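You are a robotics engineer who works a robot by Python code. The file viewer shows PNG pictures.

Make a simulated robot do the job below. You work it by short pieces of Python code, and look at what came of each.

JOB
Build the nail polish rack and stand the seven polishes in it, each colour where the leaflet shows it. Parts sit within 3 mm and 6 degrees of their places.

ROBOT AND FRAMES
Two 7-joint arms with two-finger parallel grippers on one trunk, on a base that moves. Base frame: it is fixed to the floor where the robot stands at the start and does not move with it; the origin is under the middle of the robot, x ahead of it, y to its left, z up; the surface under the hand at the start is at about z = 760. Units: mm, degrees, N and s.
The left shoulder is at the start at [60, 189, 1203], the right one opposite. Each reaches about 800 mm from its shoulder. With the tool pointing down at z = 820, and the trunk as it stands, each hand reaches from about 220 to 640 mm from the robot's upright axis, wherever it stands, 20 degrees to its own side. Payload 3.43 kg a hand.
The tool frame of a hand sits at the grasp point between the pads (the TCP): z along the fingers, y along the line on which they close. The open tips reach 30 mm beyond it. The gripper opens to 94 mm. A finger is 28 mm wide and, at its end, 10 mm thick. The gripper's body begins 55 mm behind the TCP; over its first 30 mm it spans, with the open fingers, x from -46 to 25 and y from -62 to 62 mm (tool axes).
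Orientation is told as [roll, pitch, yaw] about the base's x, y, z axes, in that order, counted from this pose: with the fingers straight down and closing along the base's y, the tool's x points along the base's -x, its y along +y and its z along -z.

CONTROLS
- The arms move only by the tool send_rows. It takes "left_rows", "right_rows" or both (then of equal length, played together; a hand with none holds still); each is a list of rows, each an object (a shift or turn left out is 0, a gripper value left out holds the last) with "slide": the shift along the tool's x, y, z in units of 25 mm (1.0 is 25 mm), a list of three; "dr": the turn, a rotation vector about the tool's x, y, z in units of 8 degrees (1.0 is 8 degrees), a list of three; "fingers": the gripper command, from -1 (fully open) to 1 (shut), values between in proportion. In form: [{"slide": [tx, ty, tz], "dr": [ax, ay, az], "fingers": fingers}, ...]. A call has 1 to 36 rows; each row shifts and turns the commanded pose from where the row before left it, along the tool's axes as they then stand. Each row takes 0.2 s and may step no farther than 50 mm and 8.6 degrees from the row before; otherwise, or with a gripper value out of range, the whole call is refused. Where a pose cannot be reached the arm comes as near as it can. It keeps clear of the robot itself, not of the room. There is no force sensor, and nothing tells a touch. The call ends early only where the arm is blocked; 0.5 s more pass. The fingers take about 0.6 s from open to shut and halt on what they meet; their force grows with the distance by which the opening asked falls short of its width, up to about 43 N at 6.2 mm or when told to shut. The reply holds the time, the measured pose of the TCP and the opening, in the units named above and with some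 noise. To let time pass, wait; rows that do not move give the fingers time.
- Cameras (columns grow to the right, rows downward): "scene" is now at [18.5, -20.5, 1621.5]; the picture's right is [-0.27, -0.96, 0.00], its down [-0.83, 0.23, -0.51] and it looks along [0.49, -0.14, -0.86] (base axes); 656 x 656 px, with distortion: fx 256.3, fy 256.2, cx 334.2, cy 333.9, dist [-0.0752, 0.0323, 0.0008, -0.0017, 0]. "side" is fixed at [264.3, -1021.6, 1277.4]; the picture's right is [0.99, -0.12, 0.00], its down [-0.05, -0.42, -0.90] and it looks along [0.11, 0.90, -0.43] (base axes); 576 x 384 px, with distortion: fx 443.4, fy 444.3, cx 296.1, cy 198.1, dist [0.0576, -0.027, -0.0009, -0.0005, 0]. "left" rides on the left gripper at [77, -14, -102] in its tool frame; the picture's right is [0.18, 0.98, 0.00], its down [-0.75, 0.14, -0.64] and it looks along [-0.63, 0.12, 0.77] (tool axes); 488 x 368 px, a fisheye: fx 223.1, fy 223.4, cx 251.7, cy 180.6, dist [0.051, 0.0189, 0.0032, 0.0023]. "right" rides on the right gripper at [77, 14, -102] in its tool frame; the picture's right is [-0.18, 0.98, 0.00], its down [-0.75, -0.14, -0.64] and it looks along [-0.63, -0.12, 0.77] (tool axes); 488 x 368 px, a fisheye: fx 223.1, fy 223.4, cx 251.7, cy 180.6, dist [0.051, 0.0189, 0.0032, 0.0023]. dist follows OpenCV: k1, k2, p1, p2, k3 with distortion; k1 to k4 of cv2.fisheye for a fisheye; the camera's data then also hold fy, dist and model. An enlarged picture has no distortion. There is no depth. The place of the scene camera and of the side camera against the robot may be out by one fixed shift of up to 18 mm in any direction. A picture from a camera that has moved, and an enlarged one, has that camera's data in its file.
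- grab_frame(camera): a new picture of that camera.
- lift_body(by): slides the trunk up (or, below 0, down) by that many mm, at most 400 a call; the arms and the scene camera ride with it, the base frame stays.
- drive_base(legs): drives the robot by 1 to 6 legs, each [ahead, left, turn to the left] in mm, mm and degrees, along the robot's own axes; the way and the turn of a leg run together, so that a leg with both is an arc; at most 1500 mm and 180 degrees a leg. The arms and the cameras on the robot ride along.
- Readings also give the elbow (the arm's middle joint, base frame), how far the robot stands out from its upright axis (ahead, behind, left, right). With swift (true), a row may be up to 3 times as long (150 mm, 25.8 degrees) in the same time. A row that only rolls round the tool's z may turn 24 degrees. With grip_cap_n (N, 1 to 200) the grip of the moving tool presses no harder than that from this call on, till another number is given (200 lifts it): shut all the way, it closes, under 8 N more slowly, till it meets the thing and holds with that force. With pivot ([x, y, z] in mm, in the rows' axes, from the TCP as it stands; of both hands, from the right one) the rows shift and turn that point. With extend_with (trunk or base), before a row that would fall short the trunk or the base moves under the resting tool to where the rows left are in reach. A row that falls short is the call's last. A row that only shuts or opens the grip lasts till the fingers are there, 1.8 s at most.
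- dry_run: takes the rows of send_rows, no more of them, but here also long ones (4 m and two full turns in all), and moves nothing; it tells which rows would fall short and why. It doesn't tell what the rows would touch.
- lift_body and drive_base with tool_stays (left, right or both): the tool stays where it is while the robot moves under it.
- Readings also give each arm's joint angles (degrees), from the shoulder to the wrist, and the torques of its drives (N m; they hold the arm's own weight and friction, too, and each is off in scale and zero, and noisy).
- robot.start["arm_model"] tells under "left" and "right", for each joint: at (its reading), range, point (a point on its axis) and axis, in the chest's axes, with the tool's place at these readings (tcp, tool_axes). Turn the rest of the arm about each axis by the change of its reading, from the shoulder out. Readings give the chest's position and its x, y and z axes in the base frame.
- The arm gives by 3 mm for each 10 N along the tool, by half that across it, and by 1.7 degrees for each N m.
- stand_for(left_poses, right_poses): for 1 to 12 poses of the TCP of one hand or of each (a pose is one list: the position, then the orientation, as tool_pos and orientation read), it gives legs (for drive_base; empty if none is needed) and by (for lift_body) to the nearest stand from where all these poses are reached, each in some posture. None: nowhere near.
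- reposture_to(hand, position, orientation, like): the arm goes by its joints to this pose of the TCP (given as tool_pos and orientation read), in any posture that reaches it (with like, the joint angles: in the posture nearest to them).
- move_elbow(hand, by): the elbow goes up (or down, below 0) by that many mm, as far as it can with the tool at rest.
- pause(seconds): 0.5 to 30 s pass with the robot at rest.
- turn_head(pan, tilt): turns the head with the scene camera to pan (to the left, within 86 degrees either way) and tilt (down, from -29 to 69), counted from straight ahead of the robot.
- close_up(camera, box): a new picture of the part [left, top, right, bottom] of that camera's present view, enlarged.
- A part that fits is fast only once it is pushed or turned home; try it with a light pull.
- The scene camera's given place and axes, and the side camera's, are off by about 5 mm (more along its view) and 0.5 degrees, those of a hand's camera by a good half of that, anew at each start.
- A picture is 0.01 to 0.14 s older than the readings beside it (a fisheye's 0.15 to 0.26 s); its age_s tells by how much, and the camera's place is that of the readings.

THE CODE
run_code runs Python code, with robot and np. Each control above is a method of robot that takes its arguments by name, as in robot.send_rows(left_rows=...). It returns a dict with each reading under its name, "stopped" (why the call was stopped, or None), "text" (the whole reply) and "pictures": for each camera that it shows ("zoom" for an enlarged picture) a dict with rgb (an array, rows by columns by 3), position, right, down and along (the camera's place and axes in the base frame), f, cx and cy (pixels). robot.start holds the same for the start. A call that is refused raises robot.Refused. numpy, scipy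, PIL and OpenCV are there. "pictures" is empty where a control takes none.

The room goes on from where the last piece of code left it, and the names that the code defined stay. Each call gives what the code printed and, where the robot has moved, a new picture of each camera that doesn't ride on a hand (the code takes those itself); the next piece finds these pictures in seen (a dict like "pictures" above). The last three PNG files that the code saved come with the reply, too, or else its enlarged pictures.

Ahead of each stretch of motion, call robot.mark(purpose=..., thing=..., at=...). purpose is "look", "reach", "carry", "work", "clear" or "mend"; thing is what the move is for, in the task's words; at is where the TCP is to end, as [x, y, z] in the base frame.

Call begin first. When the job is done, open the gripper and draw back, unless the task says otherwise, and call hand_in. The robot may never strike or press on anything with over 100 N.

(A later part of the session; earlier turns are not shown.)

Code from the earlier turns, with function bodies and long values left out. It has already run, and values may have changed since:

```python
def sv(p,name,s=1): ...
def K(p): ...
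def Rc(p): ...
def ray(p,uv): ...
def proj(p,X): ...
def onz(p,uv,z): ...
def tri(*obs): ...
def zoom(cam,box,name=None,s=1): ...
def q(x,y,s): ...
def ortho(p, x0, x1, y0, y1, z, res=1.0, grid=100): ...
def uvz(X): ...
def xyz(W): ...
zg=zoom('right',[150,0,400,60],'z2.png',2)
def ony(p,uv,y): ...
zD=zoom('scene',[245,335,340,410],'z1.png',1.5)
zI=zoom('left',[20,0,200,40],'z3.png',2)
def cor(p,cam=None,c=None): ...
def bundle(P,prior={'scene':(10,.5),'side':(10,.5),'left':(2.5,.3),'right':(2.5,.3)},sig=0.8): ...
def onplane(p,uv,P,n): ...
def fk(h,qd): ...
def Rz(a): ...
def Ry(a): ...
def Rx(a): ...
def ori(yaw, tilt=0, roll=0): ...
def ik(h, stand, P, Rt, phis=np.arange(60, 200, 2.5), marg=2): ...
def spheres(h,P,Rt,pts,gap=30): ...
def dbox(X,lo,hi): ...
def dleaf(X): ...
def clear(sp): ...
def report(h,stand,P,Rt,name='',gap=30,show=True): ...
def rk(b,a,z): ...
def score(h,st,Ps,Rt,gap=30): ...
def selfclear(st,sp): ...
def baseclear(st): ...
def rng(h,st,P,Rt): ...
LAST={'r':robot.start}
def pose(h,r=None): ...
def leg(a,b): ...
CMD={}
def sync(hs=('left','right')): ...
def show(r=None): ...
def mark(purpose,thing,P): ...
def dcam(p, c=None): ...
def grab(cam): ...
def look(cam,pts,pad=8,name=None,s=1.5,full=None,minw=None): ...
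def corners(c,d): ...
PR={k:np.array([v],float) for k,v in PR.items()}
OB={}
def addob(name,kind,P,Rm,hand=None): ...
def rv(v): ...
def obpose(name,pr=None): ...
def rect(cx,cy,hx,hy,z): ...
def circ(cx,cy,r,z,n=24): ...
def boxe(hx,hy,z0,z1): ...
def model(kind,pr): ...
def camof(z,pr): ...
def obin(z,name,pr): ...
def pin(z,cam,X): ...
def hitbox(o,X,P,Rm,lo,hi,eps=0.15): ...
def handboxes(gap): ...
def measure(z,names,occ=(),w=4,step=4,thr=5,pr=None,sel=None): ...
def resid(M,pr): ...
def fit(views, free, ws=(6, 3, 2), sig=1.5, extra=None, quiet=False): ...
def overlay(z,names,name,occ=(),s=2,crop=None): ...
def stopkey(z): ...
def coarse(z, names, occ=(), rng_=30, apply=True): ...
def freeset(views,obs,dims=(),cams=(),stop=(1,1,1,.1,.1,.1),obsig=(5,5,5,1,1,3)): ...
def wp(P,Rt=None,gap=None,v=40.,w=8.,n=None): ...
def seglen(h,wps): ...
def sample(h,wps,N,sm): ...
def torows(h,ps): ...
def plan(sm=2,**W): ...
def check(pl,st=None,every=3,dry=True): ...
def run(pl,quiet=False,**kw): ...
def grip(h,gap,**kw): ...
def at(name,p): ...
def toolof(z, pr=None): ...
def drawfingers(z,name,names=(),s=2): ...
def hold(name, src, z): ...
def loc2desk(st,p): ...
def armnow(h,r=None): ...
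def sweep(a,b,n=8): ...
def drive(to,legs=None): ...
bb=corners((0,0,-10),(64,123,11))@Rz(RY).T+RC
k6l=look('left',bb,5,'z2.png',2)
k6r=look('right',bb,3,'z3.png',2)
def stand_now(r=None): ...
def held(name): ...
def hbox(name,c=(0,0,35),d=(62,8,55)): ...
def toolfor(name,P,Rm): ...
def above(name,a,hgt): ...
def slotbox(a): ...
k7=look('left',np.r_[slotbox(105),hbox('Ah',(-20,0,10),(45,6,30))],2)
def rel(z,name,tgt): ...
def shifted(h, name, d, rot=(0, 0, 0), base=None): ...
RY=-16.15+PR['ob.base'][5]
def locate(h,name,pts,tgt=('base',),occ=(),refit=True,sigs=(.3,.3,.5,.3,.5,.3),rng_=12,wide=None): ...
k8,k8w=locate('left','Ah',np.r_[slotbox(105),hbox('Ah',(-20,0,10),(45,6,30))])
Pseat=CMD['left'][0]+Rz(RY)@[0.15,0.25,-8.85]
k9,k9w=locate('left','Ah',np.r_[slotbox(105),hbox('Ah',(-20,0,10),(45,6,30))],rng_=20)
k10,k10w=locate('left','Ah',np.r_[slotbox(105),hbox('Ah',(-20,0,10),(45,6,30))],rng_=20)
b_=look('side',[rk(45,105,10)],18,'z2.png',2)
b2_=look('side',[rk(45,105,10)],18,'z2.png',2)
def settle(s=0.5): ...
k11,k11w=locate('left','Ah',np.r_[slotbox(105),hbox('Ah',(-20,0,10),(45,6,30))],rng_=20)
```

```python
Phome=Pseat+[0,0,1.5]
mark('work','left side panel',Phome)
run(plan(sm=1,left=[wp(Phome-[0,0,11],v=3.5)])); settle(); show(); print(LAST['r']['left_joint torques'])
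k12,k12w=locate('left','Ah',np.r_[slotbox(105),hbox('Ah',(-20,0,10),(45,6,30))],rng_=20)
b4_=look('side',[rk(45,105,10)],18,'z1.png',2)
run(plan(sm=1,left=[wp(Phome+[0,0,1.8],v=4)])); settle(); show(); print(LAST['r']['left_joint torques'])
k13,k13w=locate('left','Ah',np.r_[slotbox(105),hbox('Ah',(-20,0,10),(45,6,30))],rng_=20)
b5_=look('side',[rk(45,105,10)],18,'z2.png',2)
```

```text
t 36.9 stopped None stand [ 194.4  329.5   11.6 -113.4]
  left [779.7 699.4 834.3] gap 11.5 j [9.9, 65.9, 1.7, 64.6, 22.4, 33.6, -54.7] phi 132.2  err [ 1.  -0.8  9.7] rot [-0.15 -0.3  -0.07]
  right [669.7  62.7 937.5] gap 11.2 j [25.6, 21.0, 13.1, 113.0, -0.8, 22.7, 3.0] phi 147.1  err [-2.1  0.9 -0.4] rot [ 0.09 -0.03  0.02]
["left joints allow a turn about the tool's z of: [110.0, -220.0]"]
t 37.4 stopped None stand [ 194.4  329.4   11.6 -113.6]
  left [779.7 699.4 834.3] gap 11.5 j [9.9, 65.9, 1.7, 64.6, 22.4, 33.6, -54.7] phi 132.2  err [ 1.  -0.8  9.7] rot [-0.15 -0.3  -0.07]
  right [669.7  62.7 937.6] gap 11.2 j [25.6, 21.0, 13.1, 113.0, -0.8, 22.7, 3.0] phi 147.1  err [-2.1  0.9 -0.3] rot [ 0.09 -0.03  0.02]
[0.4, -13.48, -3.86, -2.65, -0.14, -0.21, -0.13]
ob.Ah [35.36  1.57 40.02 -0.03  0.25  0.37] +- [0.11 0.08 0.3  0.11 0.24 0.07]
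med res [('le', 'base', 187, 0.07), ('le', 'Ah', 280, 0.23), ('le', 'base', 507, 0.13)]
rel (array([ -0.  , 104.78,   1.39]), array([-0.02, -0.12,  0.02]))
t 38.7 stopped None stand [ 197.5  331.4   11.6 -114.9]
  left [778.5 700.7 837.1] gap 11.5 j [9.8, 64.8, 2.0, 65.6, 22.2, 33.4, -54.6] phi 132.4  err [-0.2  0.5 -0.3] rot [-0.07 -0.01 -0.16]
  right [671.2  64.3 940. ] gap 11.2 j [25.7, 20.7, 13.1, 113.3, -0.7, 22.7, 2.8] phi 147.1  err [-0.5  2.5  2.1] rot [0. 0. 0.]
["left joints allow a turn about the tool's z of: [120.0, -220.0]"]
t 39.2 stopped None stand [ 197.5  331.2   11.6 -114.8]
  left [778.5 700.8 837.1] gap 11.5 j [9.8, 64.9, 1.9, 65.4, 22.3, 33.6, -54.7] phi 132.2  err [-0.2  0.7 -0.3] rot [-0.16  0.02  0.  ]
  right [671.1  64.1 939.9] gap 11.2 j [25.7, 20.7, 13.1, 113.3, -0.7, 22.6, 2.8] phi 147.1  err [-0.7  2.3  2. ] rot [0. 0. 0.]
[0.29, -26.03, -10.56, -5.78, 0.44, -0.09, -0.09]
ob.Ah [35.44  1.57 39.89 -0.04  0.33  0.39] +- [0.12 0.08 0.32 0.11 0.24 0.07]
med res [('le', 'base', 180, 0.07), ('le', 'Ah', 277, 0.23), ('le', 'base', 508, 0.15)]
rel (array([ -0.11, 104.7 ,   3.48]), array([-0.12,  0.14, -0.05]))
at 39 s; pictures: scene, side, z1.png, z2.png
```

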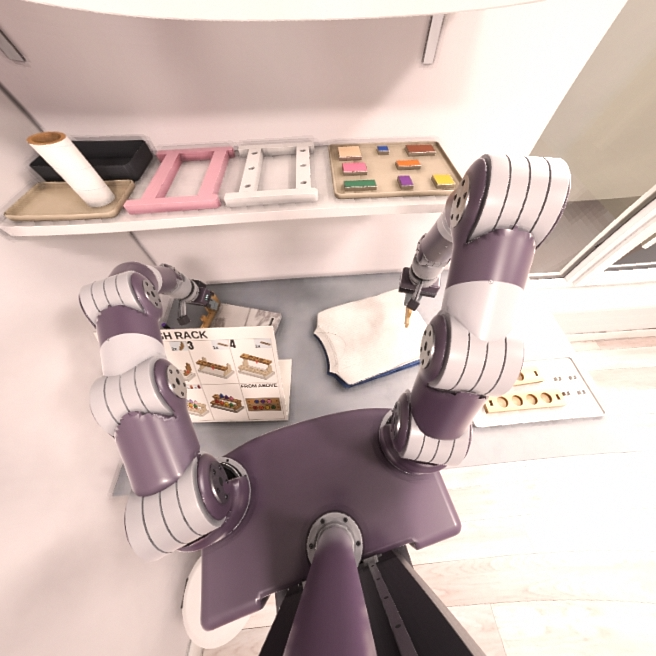

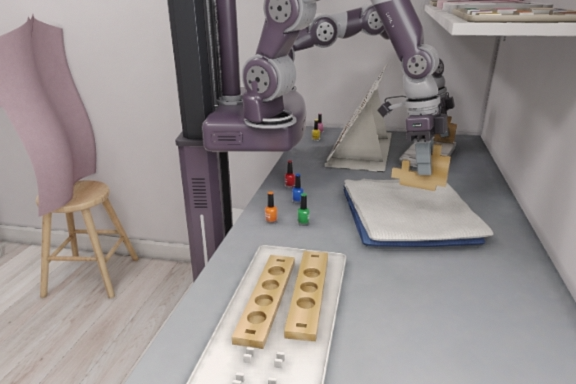

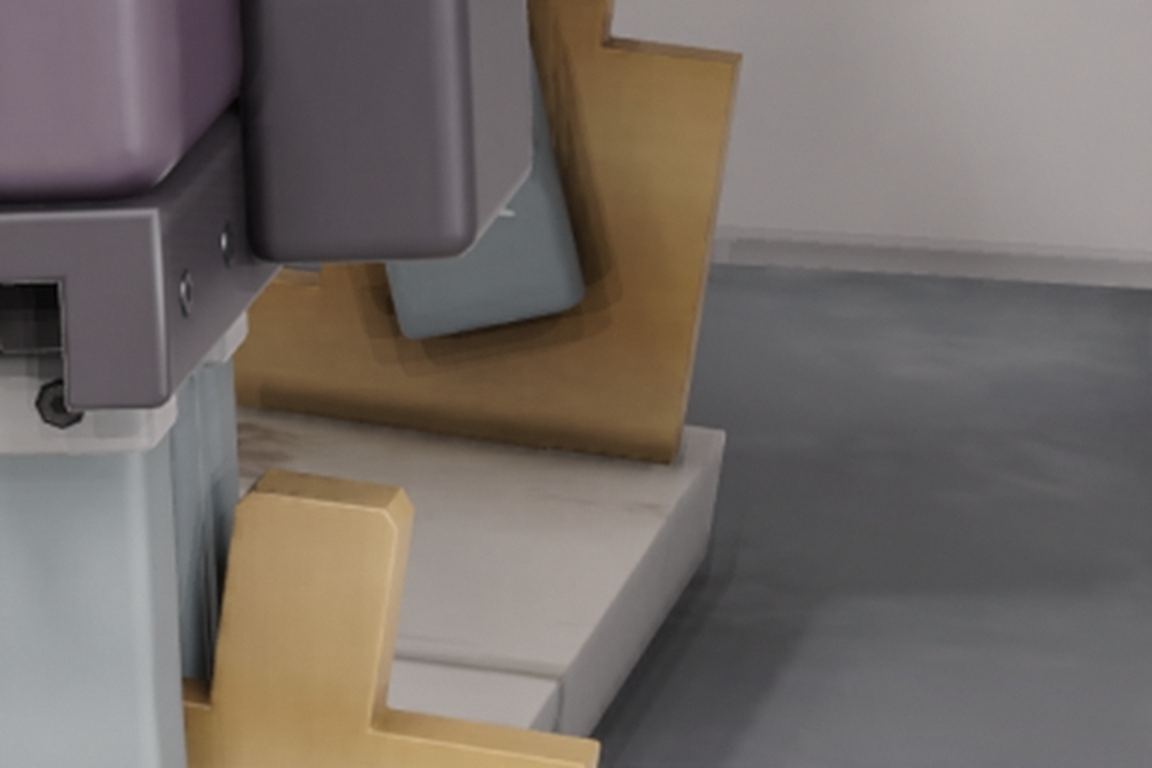

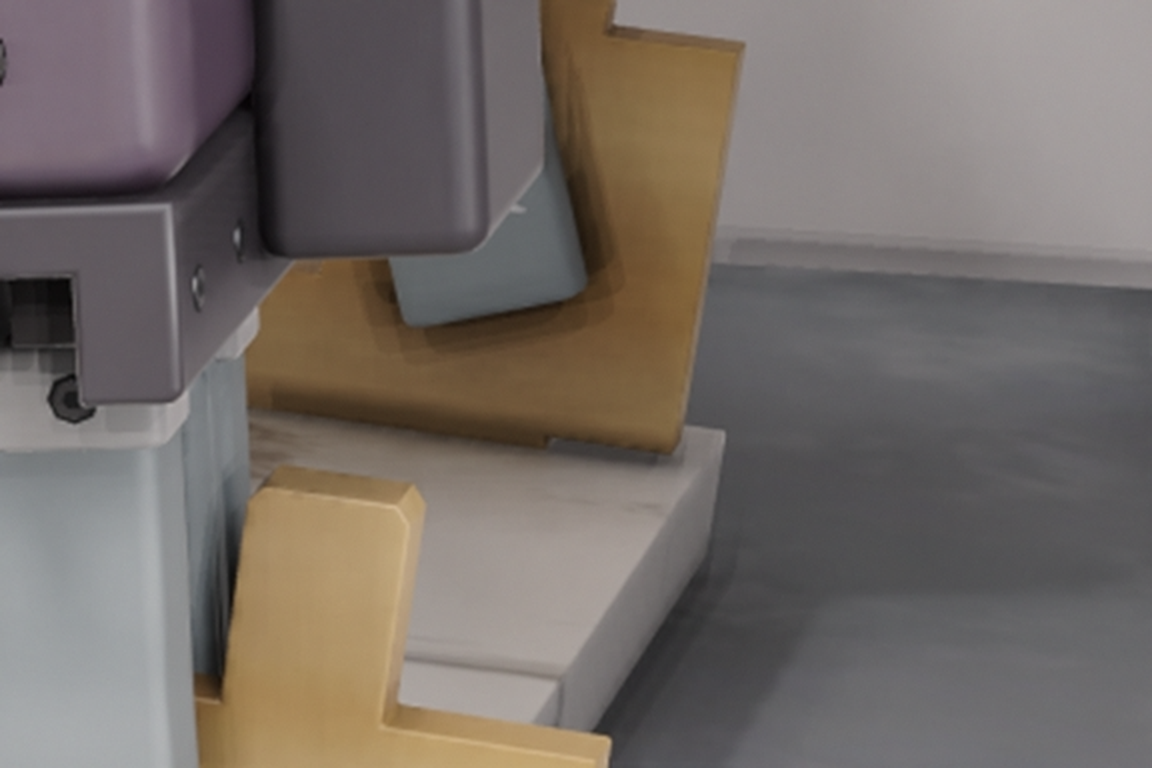

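```python
mark('clear','left side panel',rk(-12,105,110))
pl=plan(sm=0,left=[wp(Phome-[0,0,1.2],n=2)]); pl['left'].append(pl['left'][-1][:2]+(38.,))
run(pl)
RC=obpose('base')[0]
PR_,RR_=above('Bh',-105,14.5+8); print(PR_)
Pl=CMD['left'][0]
pl=plan(left=[wp(Pl+Rz(RY)@[-12,0,32],v=16),wp(rk(-14,105,108),v=16)],right=[wp((722,290,905),RR_),wp((722,430,878)),wp(PR_+Rz(RY)@[0,-22,8],v=28),wp(PR_,v=12)])
check(pl,every=2)
```

```text
t 40.1 stopped None stand [ 197.5  331.2   11.6 -114.8]
  left [778.1 700.9 833.1] gap 37.5 j [9.8, 65.3, 2.0, 65.1, 22.3, 33.4, -54.7] phi 132.4  err [-0.6  0.7 -1.3] rot [-0.13  0.11  0.  ]
  right [671.3  64.1 939.6] gap 11.2 j [25.7, 20.7, 13.1, 113.2, -0.7, 22.6, 2.8] phi 147.0  err [-0.5  2.3  1.7] rot [0. 0. 0.]
["left joints allow a turn about the tool's z of: [120.0, -220.0]"]
[711.93 503.67 856.08]
rows 16
0  | l [778 700 836] phi 115-132 j1,5,7 [ 10  19 -50] sh [95, 72, 53] lf 31 wl 99 dk 42 self 191 | r [674  72 936] phi 127-147 j1,5,7 [24 -1  5] sh [21, 21, 21] lf 288 wl 198 dk 143 self 138 | arms 253
2  | l [775 701 843] phi 112-132 j1,5,7 [ 10  18 -49] sh [94, 73, 50] lf 31 wl 98 dk 50 self 183 | r [688 136 927] phi 125-147 j1,5,7 [14 -4 18] sh [24, 24, 16] lf 227 wl 183 dk 134 self 136 | arms 253
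4  | l [772 702 852] phi 112-132 j1,5,7 [ 10  18 -49] sh [87, 68, 46] lf 38 wl 97 dk 59 self 181 | r [704 210 916] phi 122-147 j1,5,7 [ 2 -7 31] sh [31, 21, 6] lf 159 wl 167 dk 123 self 134 | arms 253
6  | l [769 703 861] phi 112-130 j1,5,7 [ 10  18 -50] sh [80, 62, 48] lf 45 wl 96 dk 68 self 180 | r [719 285 905] phi 120-145 j1,5,7 [-8 -9 42] sh [33, 18, 2] lf 100 wl 152 dk 112 self 140 | arms 253
8  | l [765 705 869] phi 112-132 j1,5,7 [ 11  18 -50] sh [75, 59, 39] lf 51 wl 95 dk 76 self 178 | r [722 360 892] phi 120-140 j1,5,7 [-17 -10  52] sh [41, 26, 11] lf 60 wl 149 dk 98 self 146 | arms 220
10  | l [758 707 876] phi 112-132 j1,5,7 [ 11  18 -51] sh [72, 57, 39] lf 55 wl 92 dk 83 self 174 | r [719 431 877] phi 122-137 j1,5,7 [-24 -11  60] sh [47, 34, 21] lf 52 wl 152 dk 84 self 169 | arms 152
12  | l [752 709 883] phi 112-132 j1,5,7 [ 12  18 -51] sh [68, 55, 39] lf 53 wl 90 dk 90 self 171 | r [709 479 865] phi 122-135 j1,5,7 [-29 -12  65] sh [60, 47, 38] lf 38 wl 163 dk 71 self 183 | arms 109
14  | l [747 711 889] phi 112-132 j1,5,7 [ 12  19 -52] sh [65, 53, 38] lf 49 wl 88 dk 96 self 169 | r [711 501 857] phi 122-130 j1,5,7 [-31 -12  66] sh [62, 53, 49] lf 39 wl 160 dk 64 self 188 | arms 88
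15  | l [746 711 890] phi 112-132 j1,5,7 [ 12  19 -52] sh [65, 53, 38] lf 48 wl 88 dk 97 self 168 | r [712 504 856] phi 122-130 j1,5,7 [-31 -12  67] sh [63, 53, 48] lf 39 wl 159 dk 63 self 190 | arms 86
every row is in reach
at 40 s; pictures: scene, side
```

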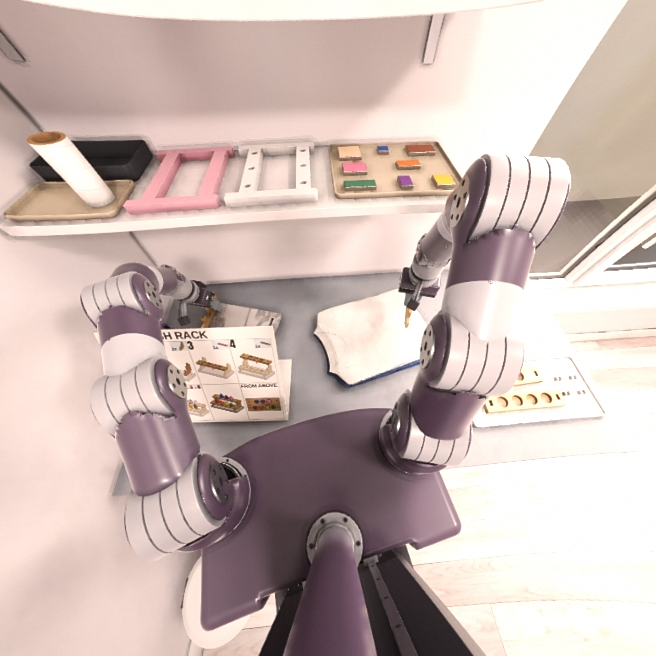

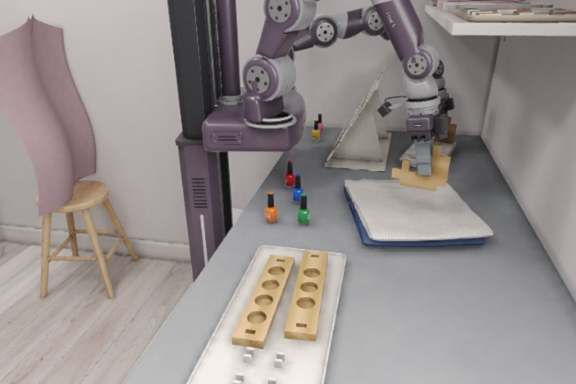

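```python
print('cloth',tri((dcam(k6l),q(94,712,2)),(dcam(k6r),q(828,360,2))))
print('cloth2',tri((dcam(zD),q(265,168,1.5)),(dcam(zI),q(780,869,2))), tri((dcam(zI),q(206,752,2)),(dcam(zg),q(308,945,2))))
pl=plan(left=[wp(Pl+Rz(RY)@[-12,0,32],v=16),wp(rk(-14,105,108),v=16)],right=[wp((676,220,895),RR_),wp((692,380,880)),wp(PR_+Rz(RY)@[0,-25,8],v=30),wp(PR_,v=12)])
check(pl,every=2)
```

```text
cloth (array([670.  , 355.61, 781.35]), [2.5, 2.5])
cloth2 (array([474.49, 253.15, 801.43]), [1.9, 1.9]) (array([573.57, -45.06, 789.1 ]), [1.3, 1.3])
rows 16
0  | l [778 700 836] phi 115-132 j1,5,7 [ 10  19 -50] sh [95, 72, 53] lf 31 wl 99 dk 42 self 191 | r [672  72 935] phi 127-147 j1,5,7 [24 -1  5] sh [23, 23, 23] lf 288 wl 200 dk 142 self 135 | arms 253
2  | l [775 701 843] phi 112-132 j1,5,7 [ 10  18 -49] sh [94, 73, 50] lf 31 wl 98 dk 50 self 183 | r [674 137 917] phi 130-152 j1,5,7 [13 -5 19] sh [38, 37, 29] lf 223 wl 198 dk 124 self 141 | arms 253
4  | l [772 702 852] phi 112-132 j1,5,7 [ 10  18 -49] sh [87, 68, 46] lf 38 wl 97 dk 59 self 181 | r [676 213 898] phi 130-155 j1,5,7 [ 1 -9 35] sh [55, 46, 31] lf 149 wl 195 dk 105 self 135 | arms 253
6  | l [769 703 861] phi 112-130 j1,5,7 [ 10  18 -50] sh [80, 62, 48] lf 45 wl 96 dk 68 self 180 | r [683 291 888] phi 127-152 j1,5,7 [-10 -11  47] sh [61, 47, 30] lf 77 wl 188 dk 95 self 135 | arms 253
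8  | l [765 705 869] phi 112-132 j1,5,7 [ 11  18 -50] sh [75, 59, 39] lf 51 wl 95 dk 76 self 178 | r [691 367 881] phi 120-147 j1,5,7 [-20 -12  56] sh [67, 49, 30] lf 29 wl 181 dk 88 self 139 | arms 217
10  | l [758 707 876] phi 112-132 j1,5,7 [ 11  18 -51] sh [72, 57, 39] lf 55 wl 92 dk 83 self 174 | r [698 429 872] phi 122-140 j1,5,7 [-26 -12  62] sh [63, 49, 37] lf 31 wl 173 dk 79 self 159 | arms 160
12  | l [752 709 883] phi 112-132 j1,5,7 [ 12  18 -51] sh [68, 55, 39] lf 53 wl 90 dk 90 self 171 | r [706 479 863] phi 122-135 j1,5,7 [-30 -12  66] sh [63, 50, 41] lf 35 wl 166 dk 70 self 180 | arms 110
14  | l [747 711 889] phi 112-132 j1,5,7 [ 12  19 -52] sh [65, 53, 38] lf 49 wl 88 dk 96 self 169 | r [711 501 857] phi 122-130 j1,5,7 [-31 -12  66] sh [63, 54, 49] lf 38 wl 160 dk 64 self 188 | arms 88
15  | l [746 711 890] phi 112-132 j1,5,7 [ 12  19 -52] sh [65, 53, 38] lf 48 wl 88 dk 97 self 168 | r [712 504 856] phi 122-130 j1,5,7 [-31 -12  67] sh [63, 53, 48] lf 39 wl 159 dk 63 self 190 | arms 86
every row is in reach
at 40 s; pictures: scene, side
```

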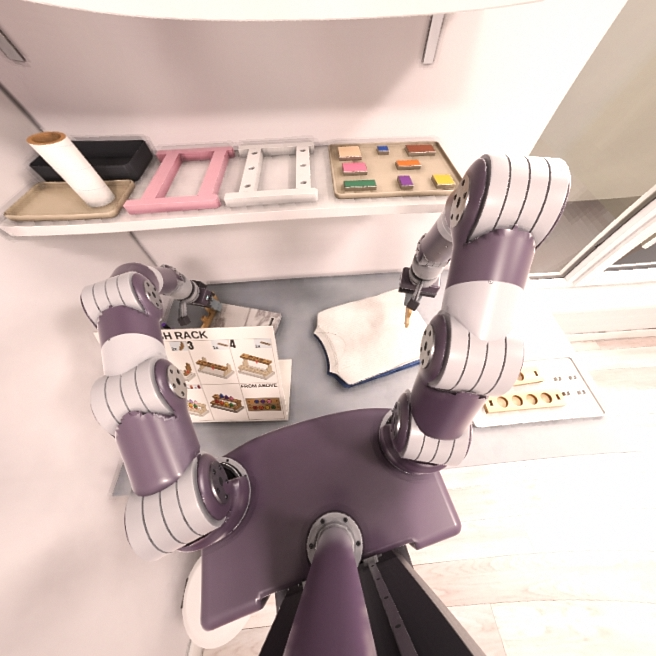

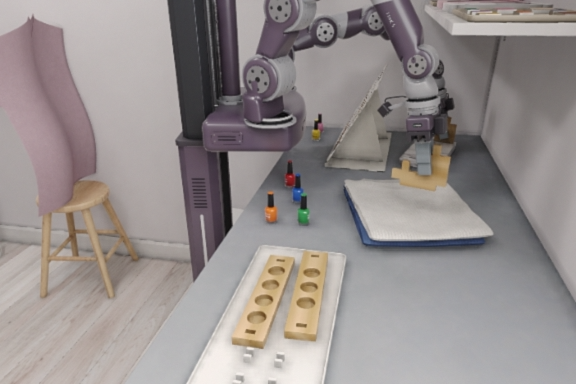

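```python
mark('carry','right side panel',PR_)
run(pl); settle()
addob('SL','side',rk(0,104.9,0),Rz(RY))
k14,k14w=locate('right','Bh',np.r_[slotbox(-105),hbox('Bh',(-20,0,10),(45,6,30))],occ=['SL'],rng_=16)
overlay(k14,['base','Bh'],'z1.png'); overlay(k14w,['base','Bh','SL'],'z2.png')
k14l=look('left',np.r_[bb,hbox('Bh')],2); k14d=look('side',np.r_[bb,hbox('Bh')],2,'z3.png',2)
```

```text
t 44.5 stopped None stand [ 198.8  333.1   11.6 -113.9]
  left [745.4 711.3 889.6] gap 37.5 j [12.2, 52.9, 4.0, 76.1, 23.4, 33.7, -58.0] phi 133.0  err [-0.3 -0.1 -0.2] rot [-0.22  0.14 -0.03]
  right [710.5 505.  856.3] gap 11.2 j [-31.5, 57.4, 7.7, 65.7, -12.6, 44.5, 68.1] phi 130.8  err [-1.5  1.3  0.2] rot [-0.18 -0.1  -0.07]
["left joints allow a turn about the tool's z of: [110.0, -230.0]", "right joints allow a turn about the tool's z of: [100.0, -240.0]"]
ob.Bh [20.56 -1.22 48.86  0.16  0.22 -0.13] +- [0.16 0.08 0.43 0.1  0.32 0.1 ]
med res [('ri', 'base', 138, 0.16), ('ri', 'Bh', 252, 0.55), ('ri', 'base', 288, 0.17)]
rel (array([   1.15, -102.02,   20.69]), array([-0.04,  0.4 , -0.17]))
at 45 s; pictures: scene, side, z1.png, z2.png, z3.png
```

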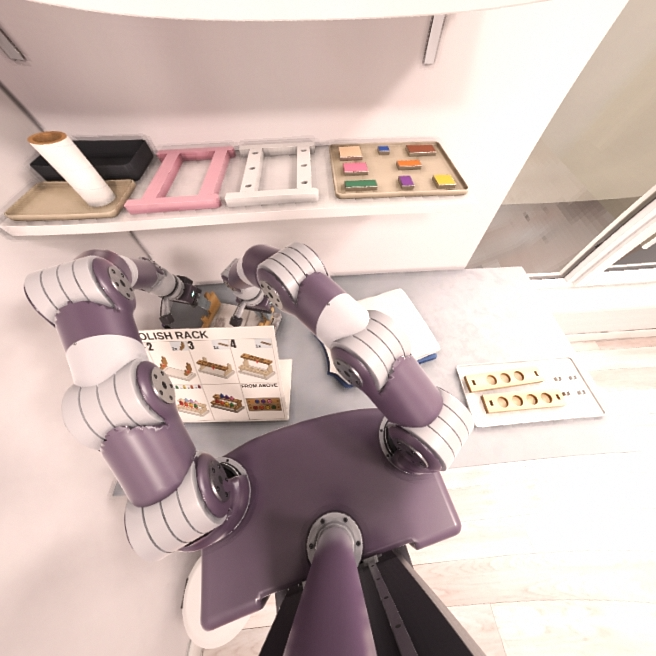

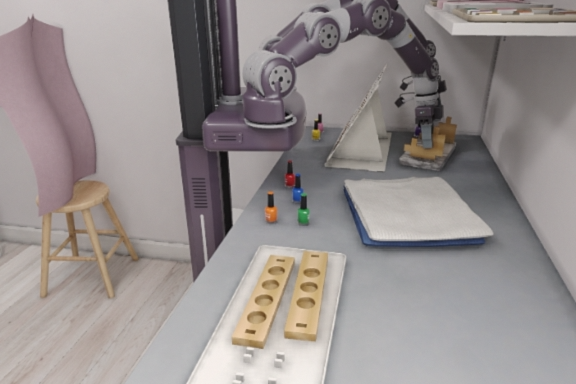

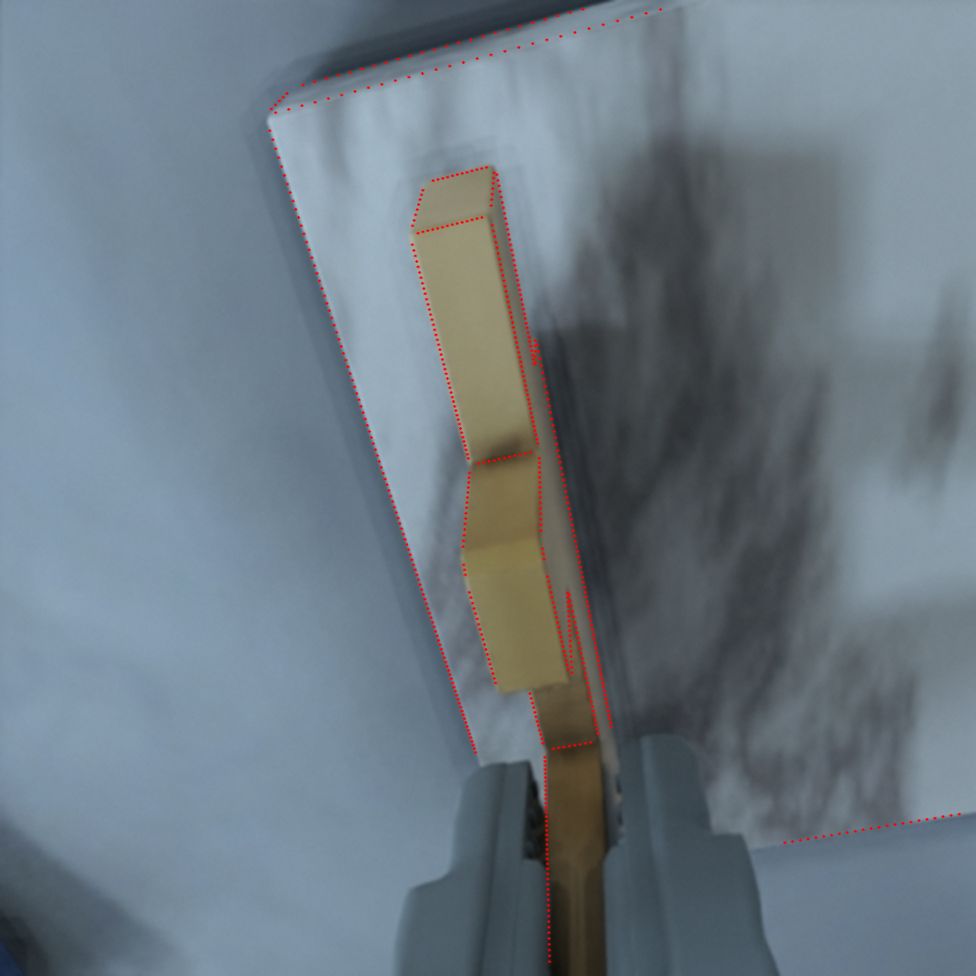

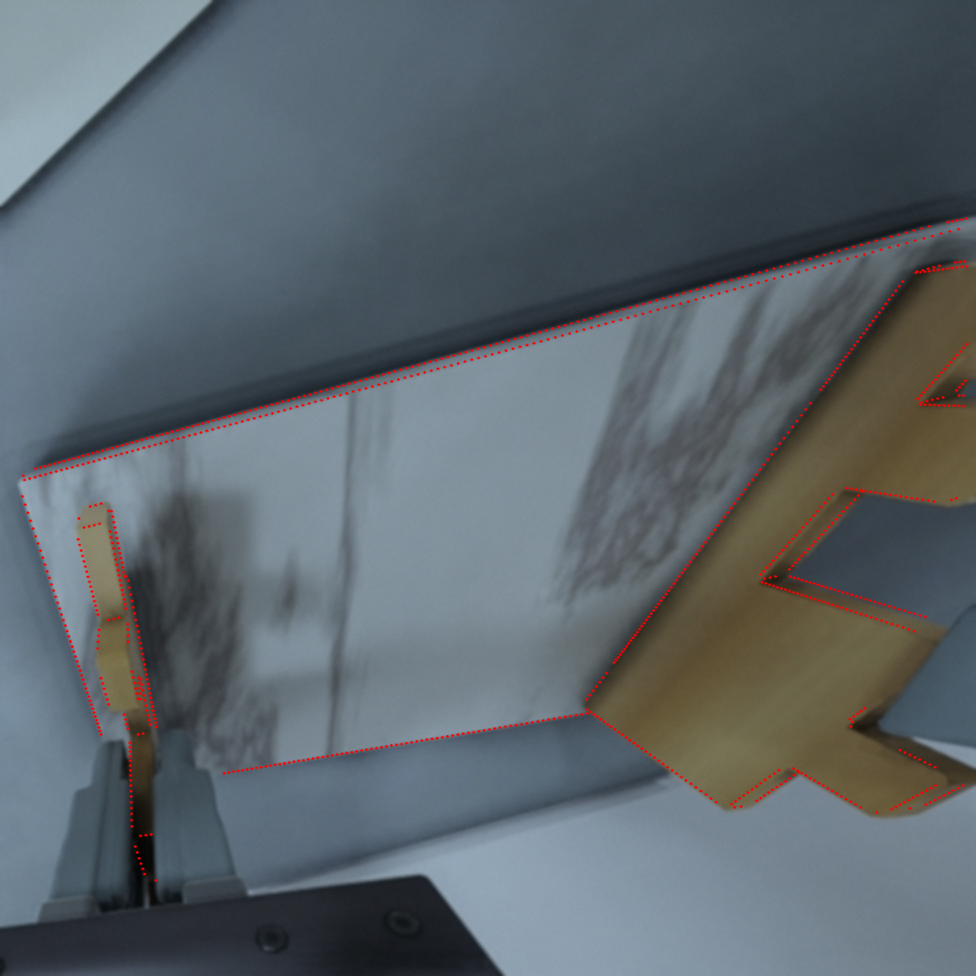

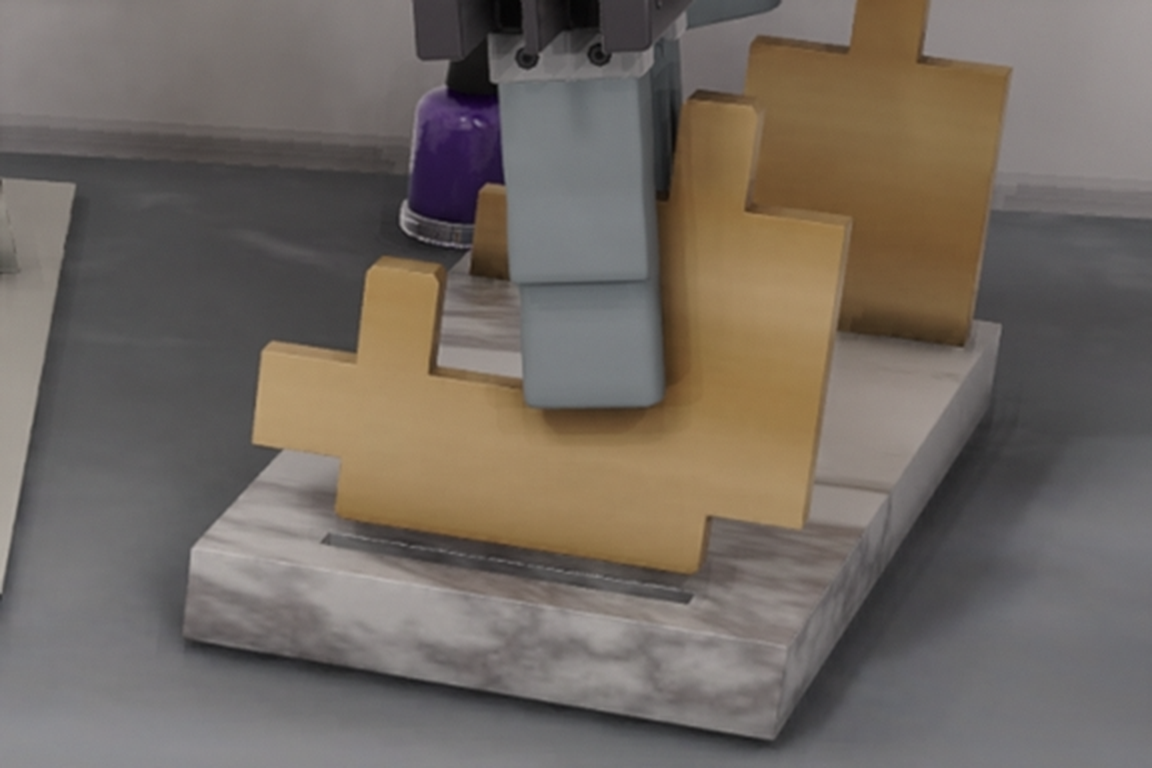

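```python
addob('Bs','side',*obin(k14,'Bh',PR))
print(coarse(k14l,['base','Bs','SL'],rng_=14),coarse(k14d,['base','Bs','SL'],rng_=10))
vs=[(k14,['base','Bs'],['SL']),(k14w,['base','Bs','SL']),(k14l,['base','Bs','SL']),(k14d,['base','Bs','SL'])]
fr={stopkey(v[0]):((3,3,3,.3,.3,.3),0) for v in vs}; fr['ob.Bs']=((2,2,2,.5,.5,.5),None); fr['ob.SL']=((.5,.5,.5,1.5,.3,.3),None)
M=fit(vs,fr,ws=(4,3,2))
print(rel(k14,'Bs','base'),rel(k14,'SL','base'))
overlay(k14l,['base','Bs','SL'],'z1.png'); overlay(k14d,['base','Bs','SL'],'z2.png')
```

```text
((np.float64(126.01640849662299), 0, 0), array([0., 0., 0.])) ((np.float64(133.5904354678976), 0, 0), array([0., 0., 0.]))
ob.Bs [702.3  508.42 801.93   0.05  -0.48   0.29] +- [0.1  0.12 0.1  0.13 0.11 0.1 ]
ob.SL [759.6  707.41 782.42  -0.04   0.06  -0.06] +- [0.17 0.25 0.2  0.29 0.17 0.19]
med res [('ri', 'base', 134, 0.17), ('ri', 'Bs', 247, 0.65), ('ri', 'base', 294, 0.25), ('ri', 'Bs', 81, 0.5), ('ri', 'SL', 172, 0.29), ('le', 'base', 308, 0.18), ('le', 'Bs', 163, 0.19), ('le', 'SL', 73, 0.26), ('si', 'base', 373, 0.33), ('si', 'Bs', 291, 0.33), ('si', 'SL', 118, 0.32)]
(array([   1.12, -102.05,   20.13]), array([ 0.15, -0.05,  0.11])) (array([  0.43, 105.02,   0.54]), array([-0.07,  0.04, -0.06]))
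at 45 s; pictures: z1.png, z2.png
```

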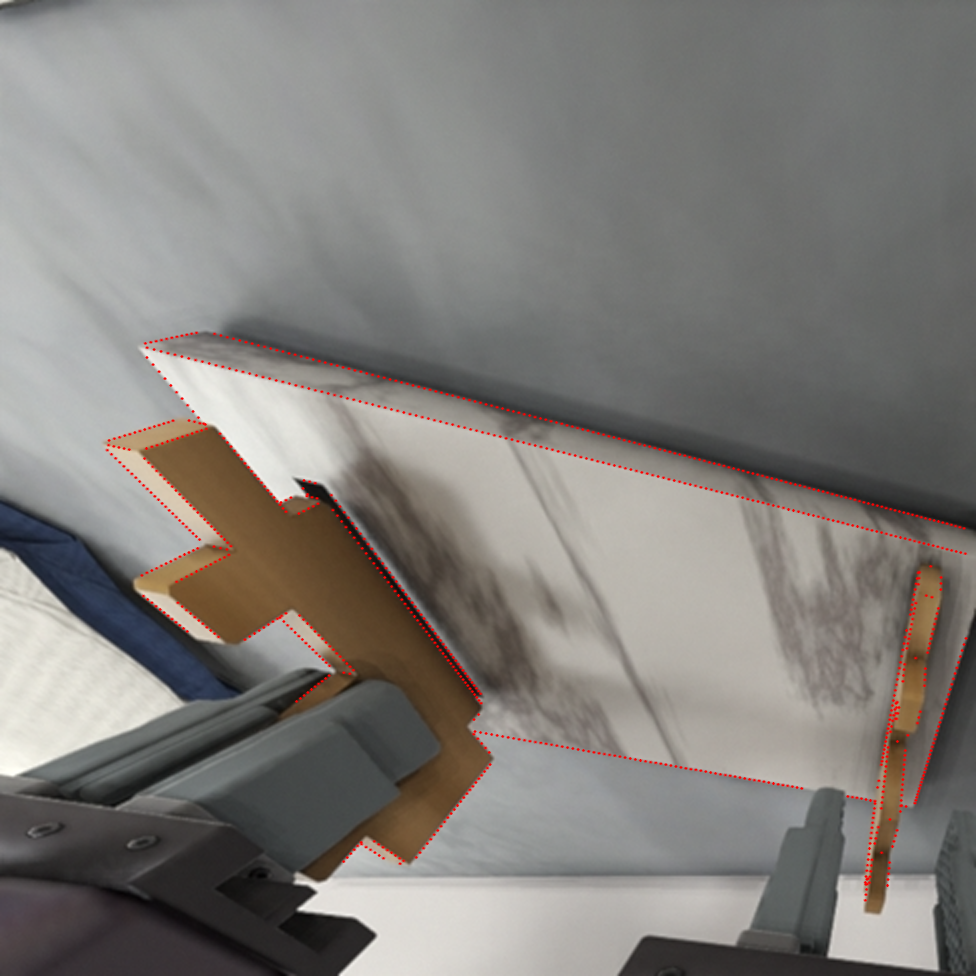

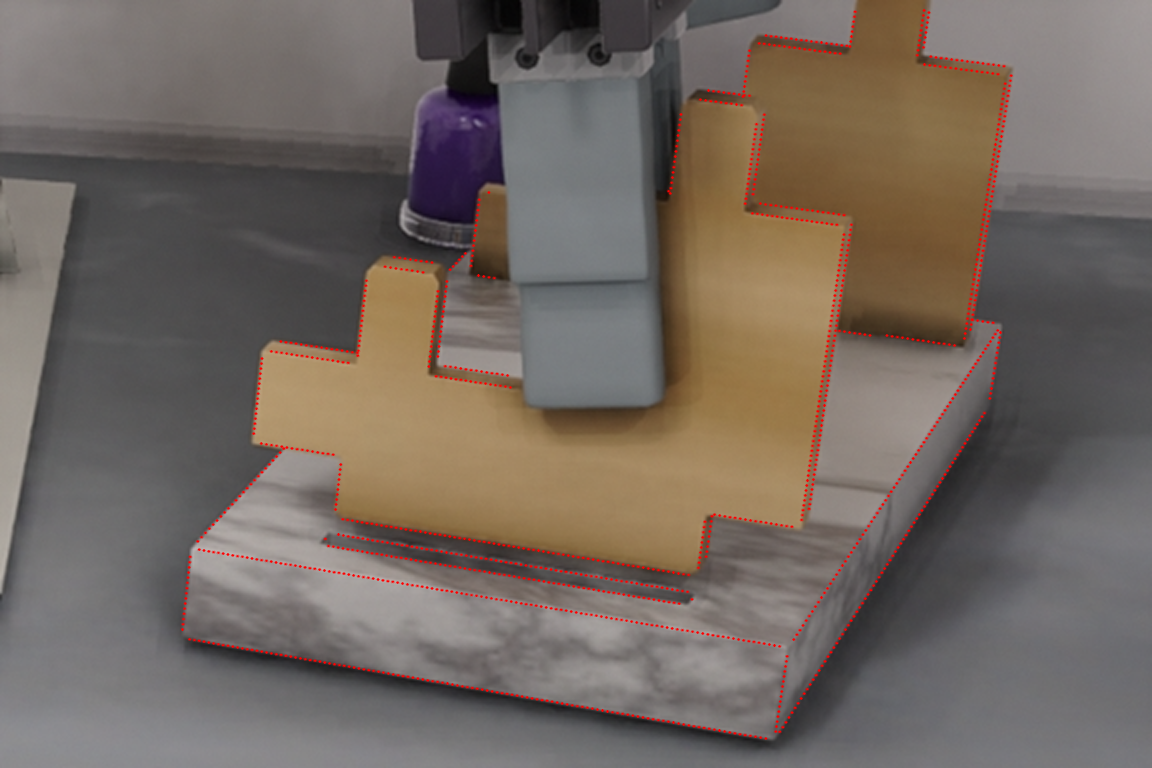

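```python
hold('Bh','Bs',k14)
P1,R1=shifted('right','Bh',(-1.05,-2.87,-2.5),(-0.1,0,-0.05)); P2=P1-[0,0,8.5]
mark('carry','right side panel',P2)
run(plan(sm=1,right=[wp(P1,R1,n=2),wp(P1-[0,0,1],n=1),wp(P2,v=2.5)]),quiet=True); settle(); show()
def multi(obj,heldname,static,cams=('right','left','side'),zoompts=None,sig=(2,2,2,.5,.5,.5),rng_=14,freestatic={}):
    h=OB[heldname]['hand']; vs=[]; pts=np.r_[bb,hbox(heldname)] if zoompts is None else zoompts
    zs={c:look(c,pts,2) for c in cams}
    coarse(zs[h],static,[heldname],rng_=rng_)
    fit([(zs[h],static,[heldname])],{stopkey(zs[h]):((3,3,3,.3,.3,.3),0)},ws=(5,3),quiet=True)
    addob(obj,OB[heldname]['kind'],*obin(zs[h],heldname,PR))
    for c in cams:
        if c!=h: coarse(zs[c],static,[obj],rng_=rng_)
    vs=[(z_,static+[obj]) for z_ in zs.values()]
    fr={stopkey(v[0]):((3,3,3,.3,.3,.3),0) for v in vs}; fr['ob.'+obj]=(sig,None); fr.update(freestatic)
    fit(vs,fr,ws=(4,3,2)); print('rel',rel(zs[h],obj,'base')); return zs
zs=multi('Bs','Bh',['base','SL'])
overlay(zs['side'],['base','Bs','SL'],'z1.png'); overlay(zs['left'],['base','Bs','SL'],'z2.png')
```

```text
Bh in hand [20.53 -1.14 49.07] [ 0.07 10.    0.28]
["right joints allow a turn about the tool's z of: [100.0, -240.0]"]
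t 47.2 stopped None stand [ 198.8  333.1   11.6 -113.9]
  left [745.4 711.3 889.5] gap 37.5 j [12.2, 52.9, 4.0, 76.1, 23.4, 33.7, -58.0] phi 133.0  err [-0.3 -0.1 -0.3] rot [-0.22  0.14 -0.03]
  right [709.9 501.6 845.7] gap 11.2 j [-31.4, 57.7, 8.5, 66.2, -13.0, 42.8, 68.5] phi 132.4  err [-0.2  0.3  0.6] rot [-0.09 -0.13 -0.02]
ob.Bs [700.17 506.49 791.11  -0.22  -0.16   0.03] +- [0.14 0.38 0.15 0.31 0.14 0.26]
med res [('ri', 'base', 287, 0.17), ('ri', 'SL', 136, 0.28), ('ri', 'Bs', 52, 0.47), ('le', 'base', 273, 0.24), ('le', 'SL', 74, 0.41), ('le', 'Bs', 46, 0.5), ('si', 'base', 351, 0.36), ('si', 'SL', 103, 0.44), ('si', 'Bs', 251, 0.24)]
rel (array([  -0.38, -104.5 ,    9.32]), array([-0.16, -0.08,  0.08]))
at 47 s; pictures: scene, side, z1.png, z2.png
```

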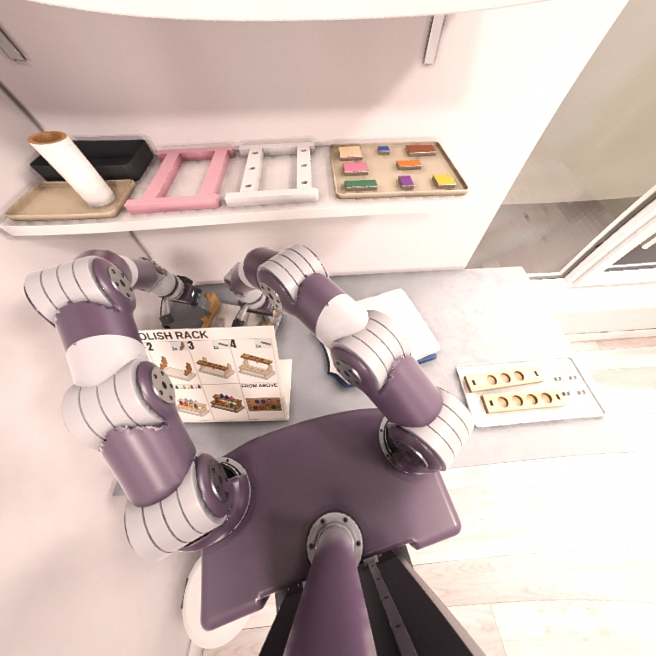

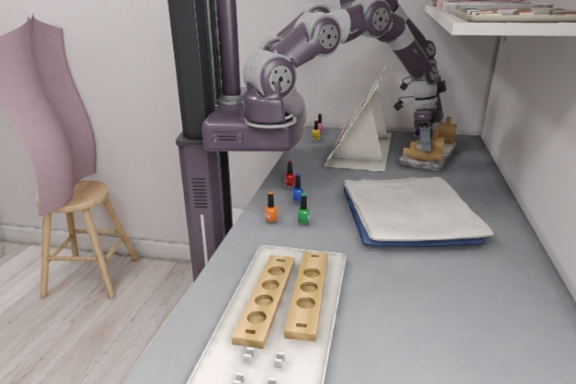

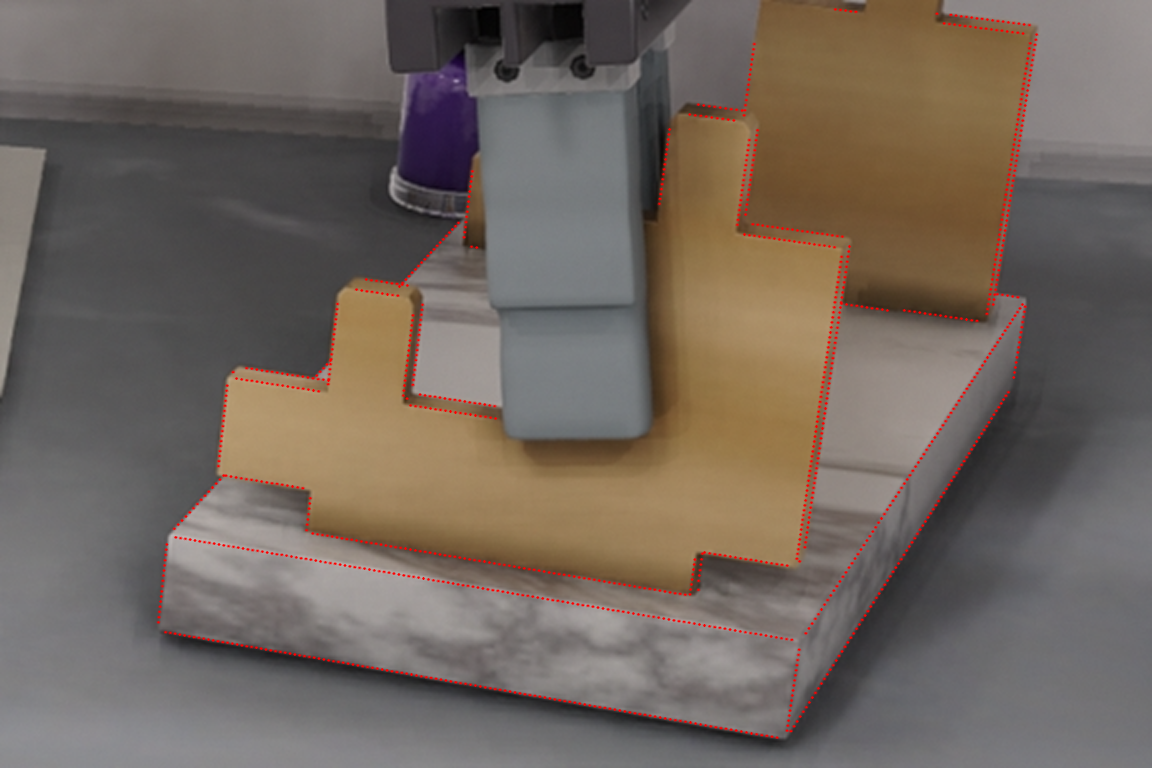

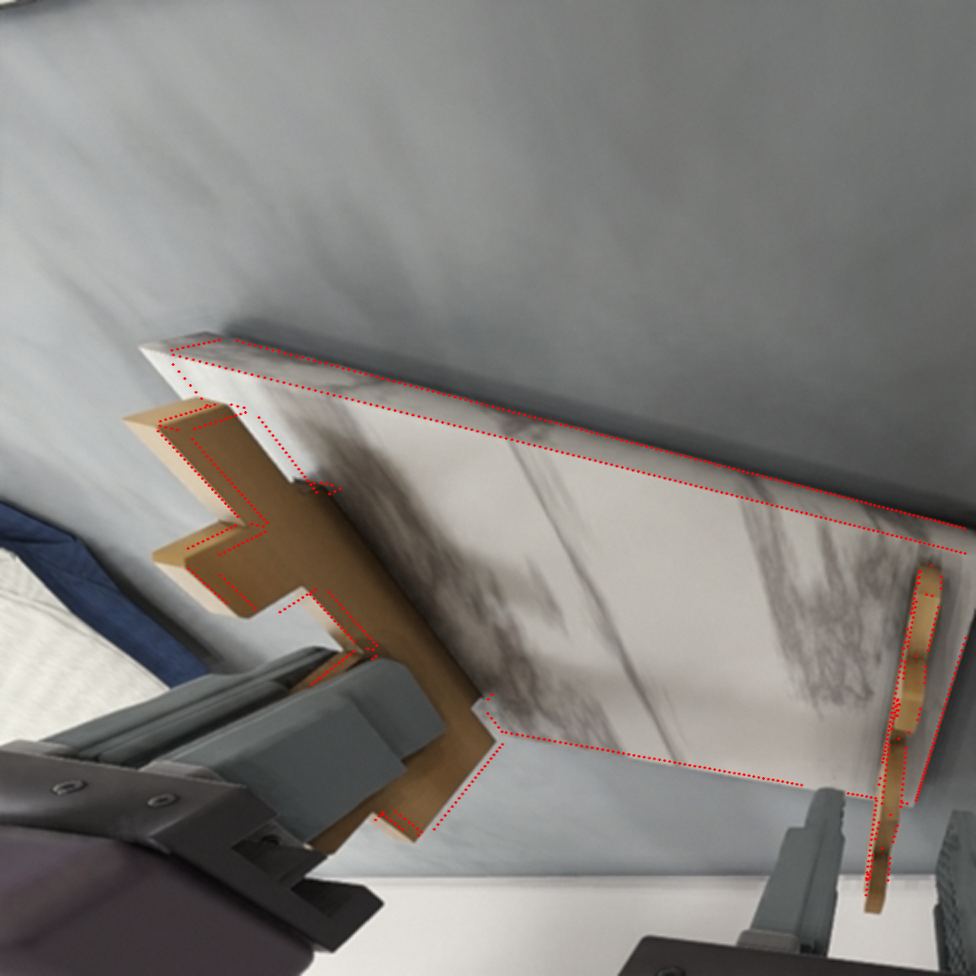

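```python
PhomeR=CMD['right'][0]+Rz(RY)@[0.2,-0.2,-8.8]
mark('work','right side panel',PhomeR)
run(plan(sm=1,right=[wp(PhomeR,v=3),wp(PhomeR-[0,0,3.5],v=2)]))
d_=look('side',np.r_[bb,hbox('Bh')],2,'z1.png',2)
```

```text
t 48.8 stopped None stand [ 198.   332.    11.6 -114.6]
  left [745.7 710.9 889.7] gap 37.5 j [12.2, 53.1, 3.9, 75.8, 23.3, 33.8, -57.9] phi 132.8  err [-0.1 -0.6 -0.1] rot [-0.25  0.04 -0.03]
  right [709.  502.9 837.1] gap 11.2 j [-31.4, 59.0, 8.7, 65.3, -12.9, 42.5, 68.4] phi 133.0  err [-1.2  1.9  4.3] rot [-0.06 -0.03  0.08]
["right joints allow a turn about the tool's z of: [100.0, -240.0]"]
at 49 s; pictures: scene, side, z1.png
```

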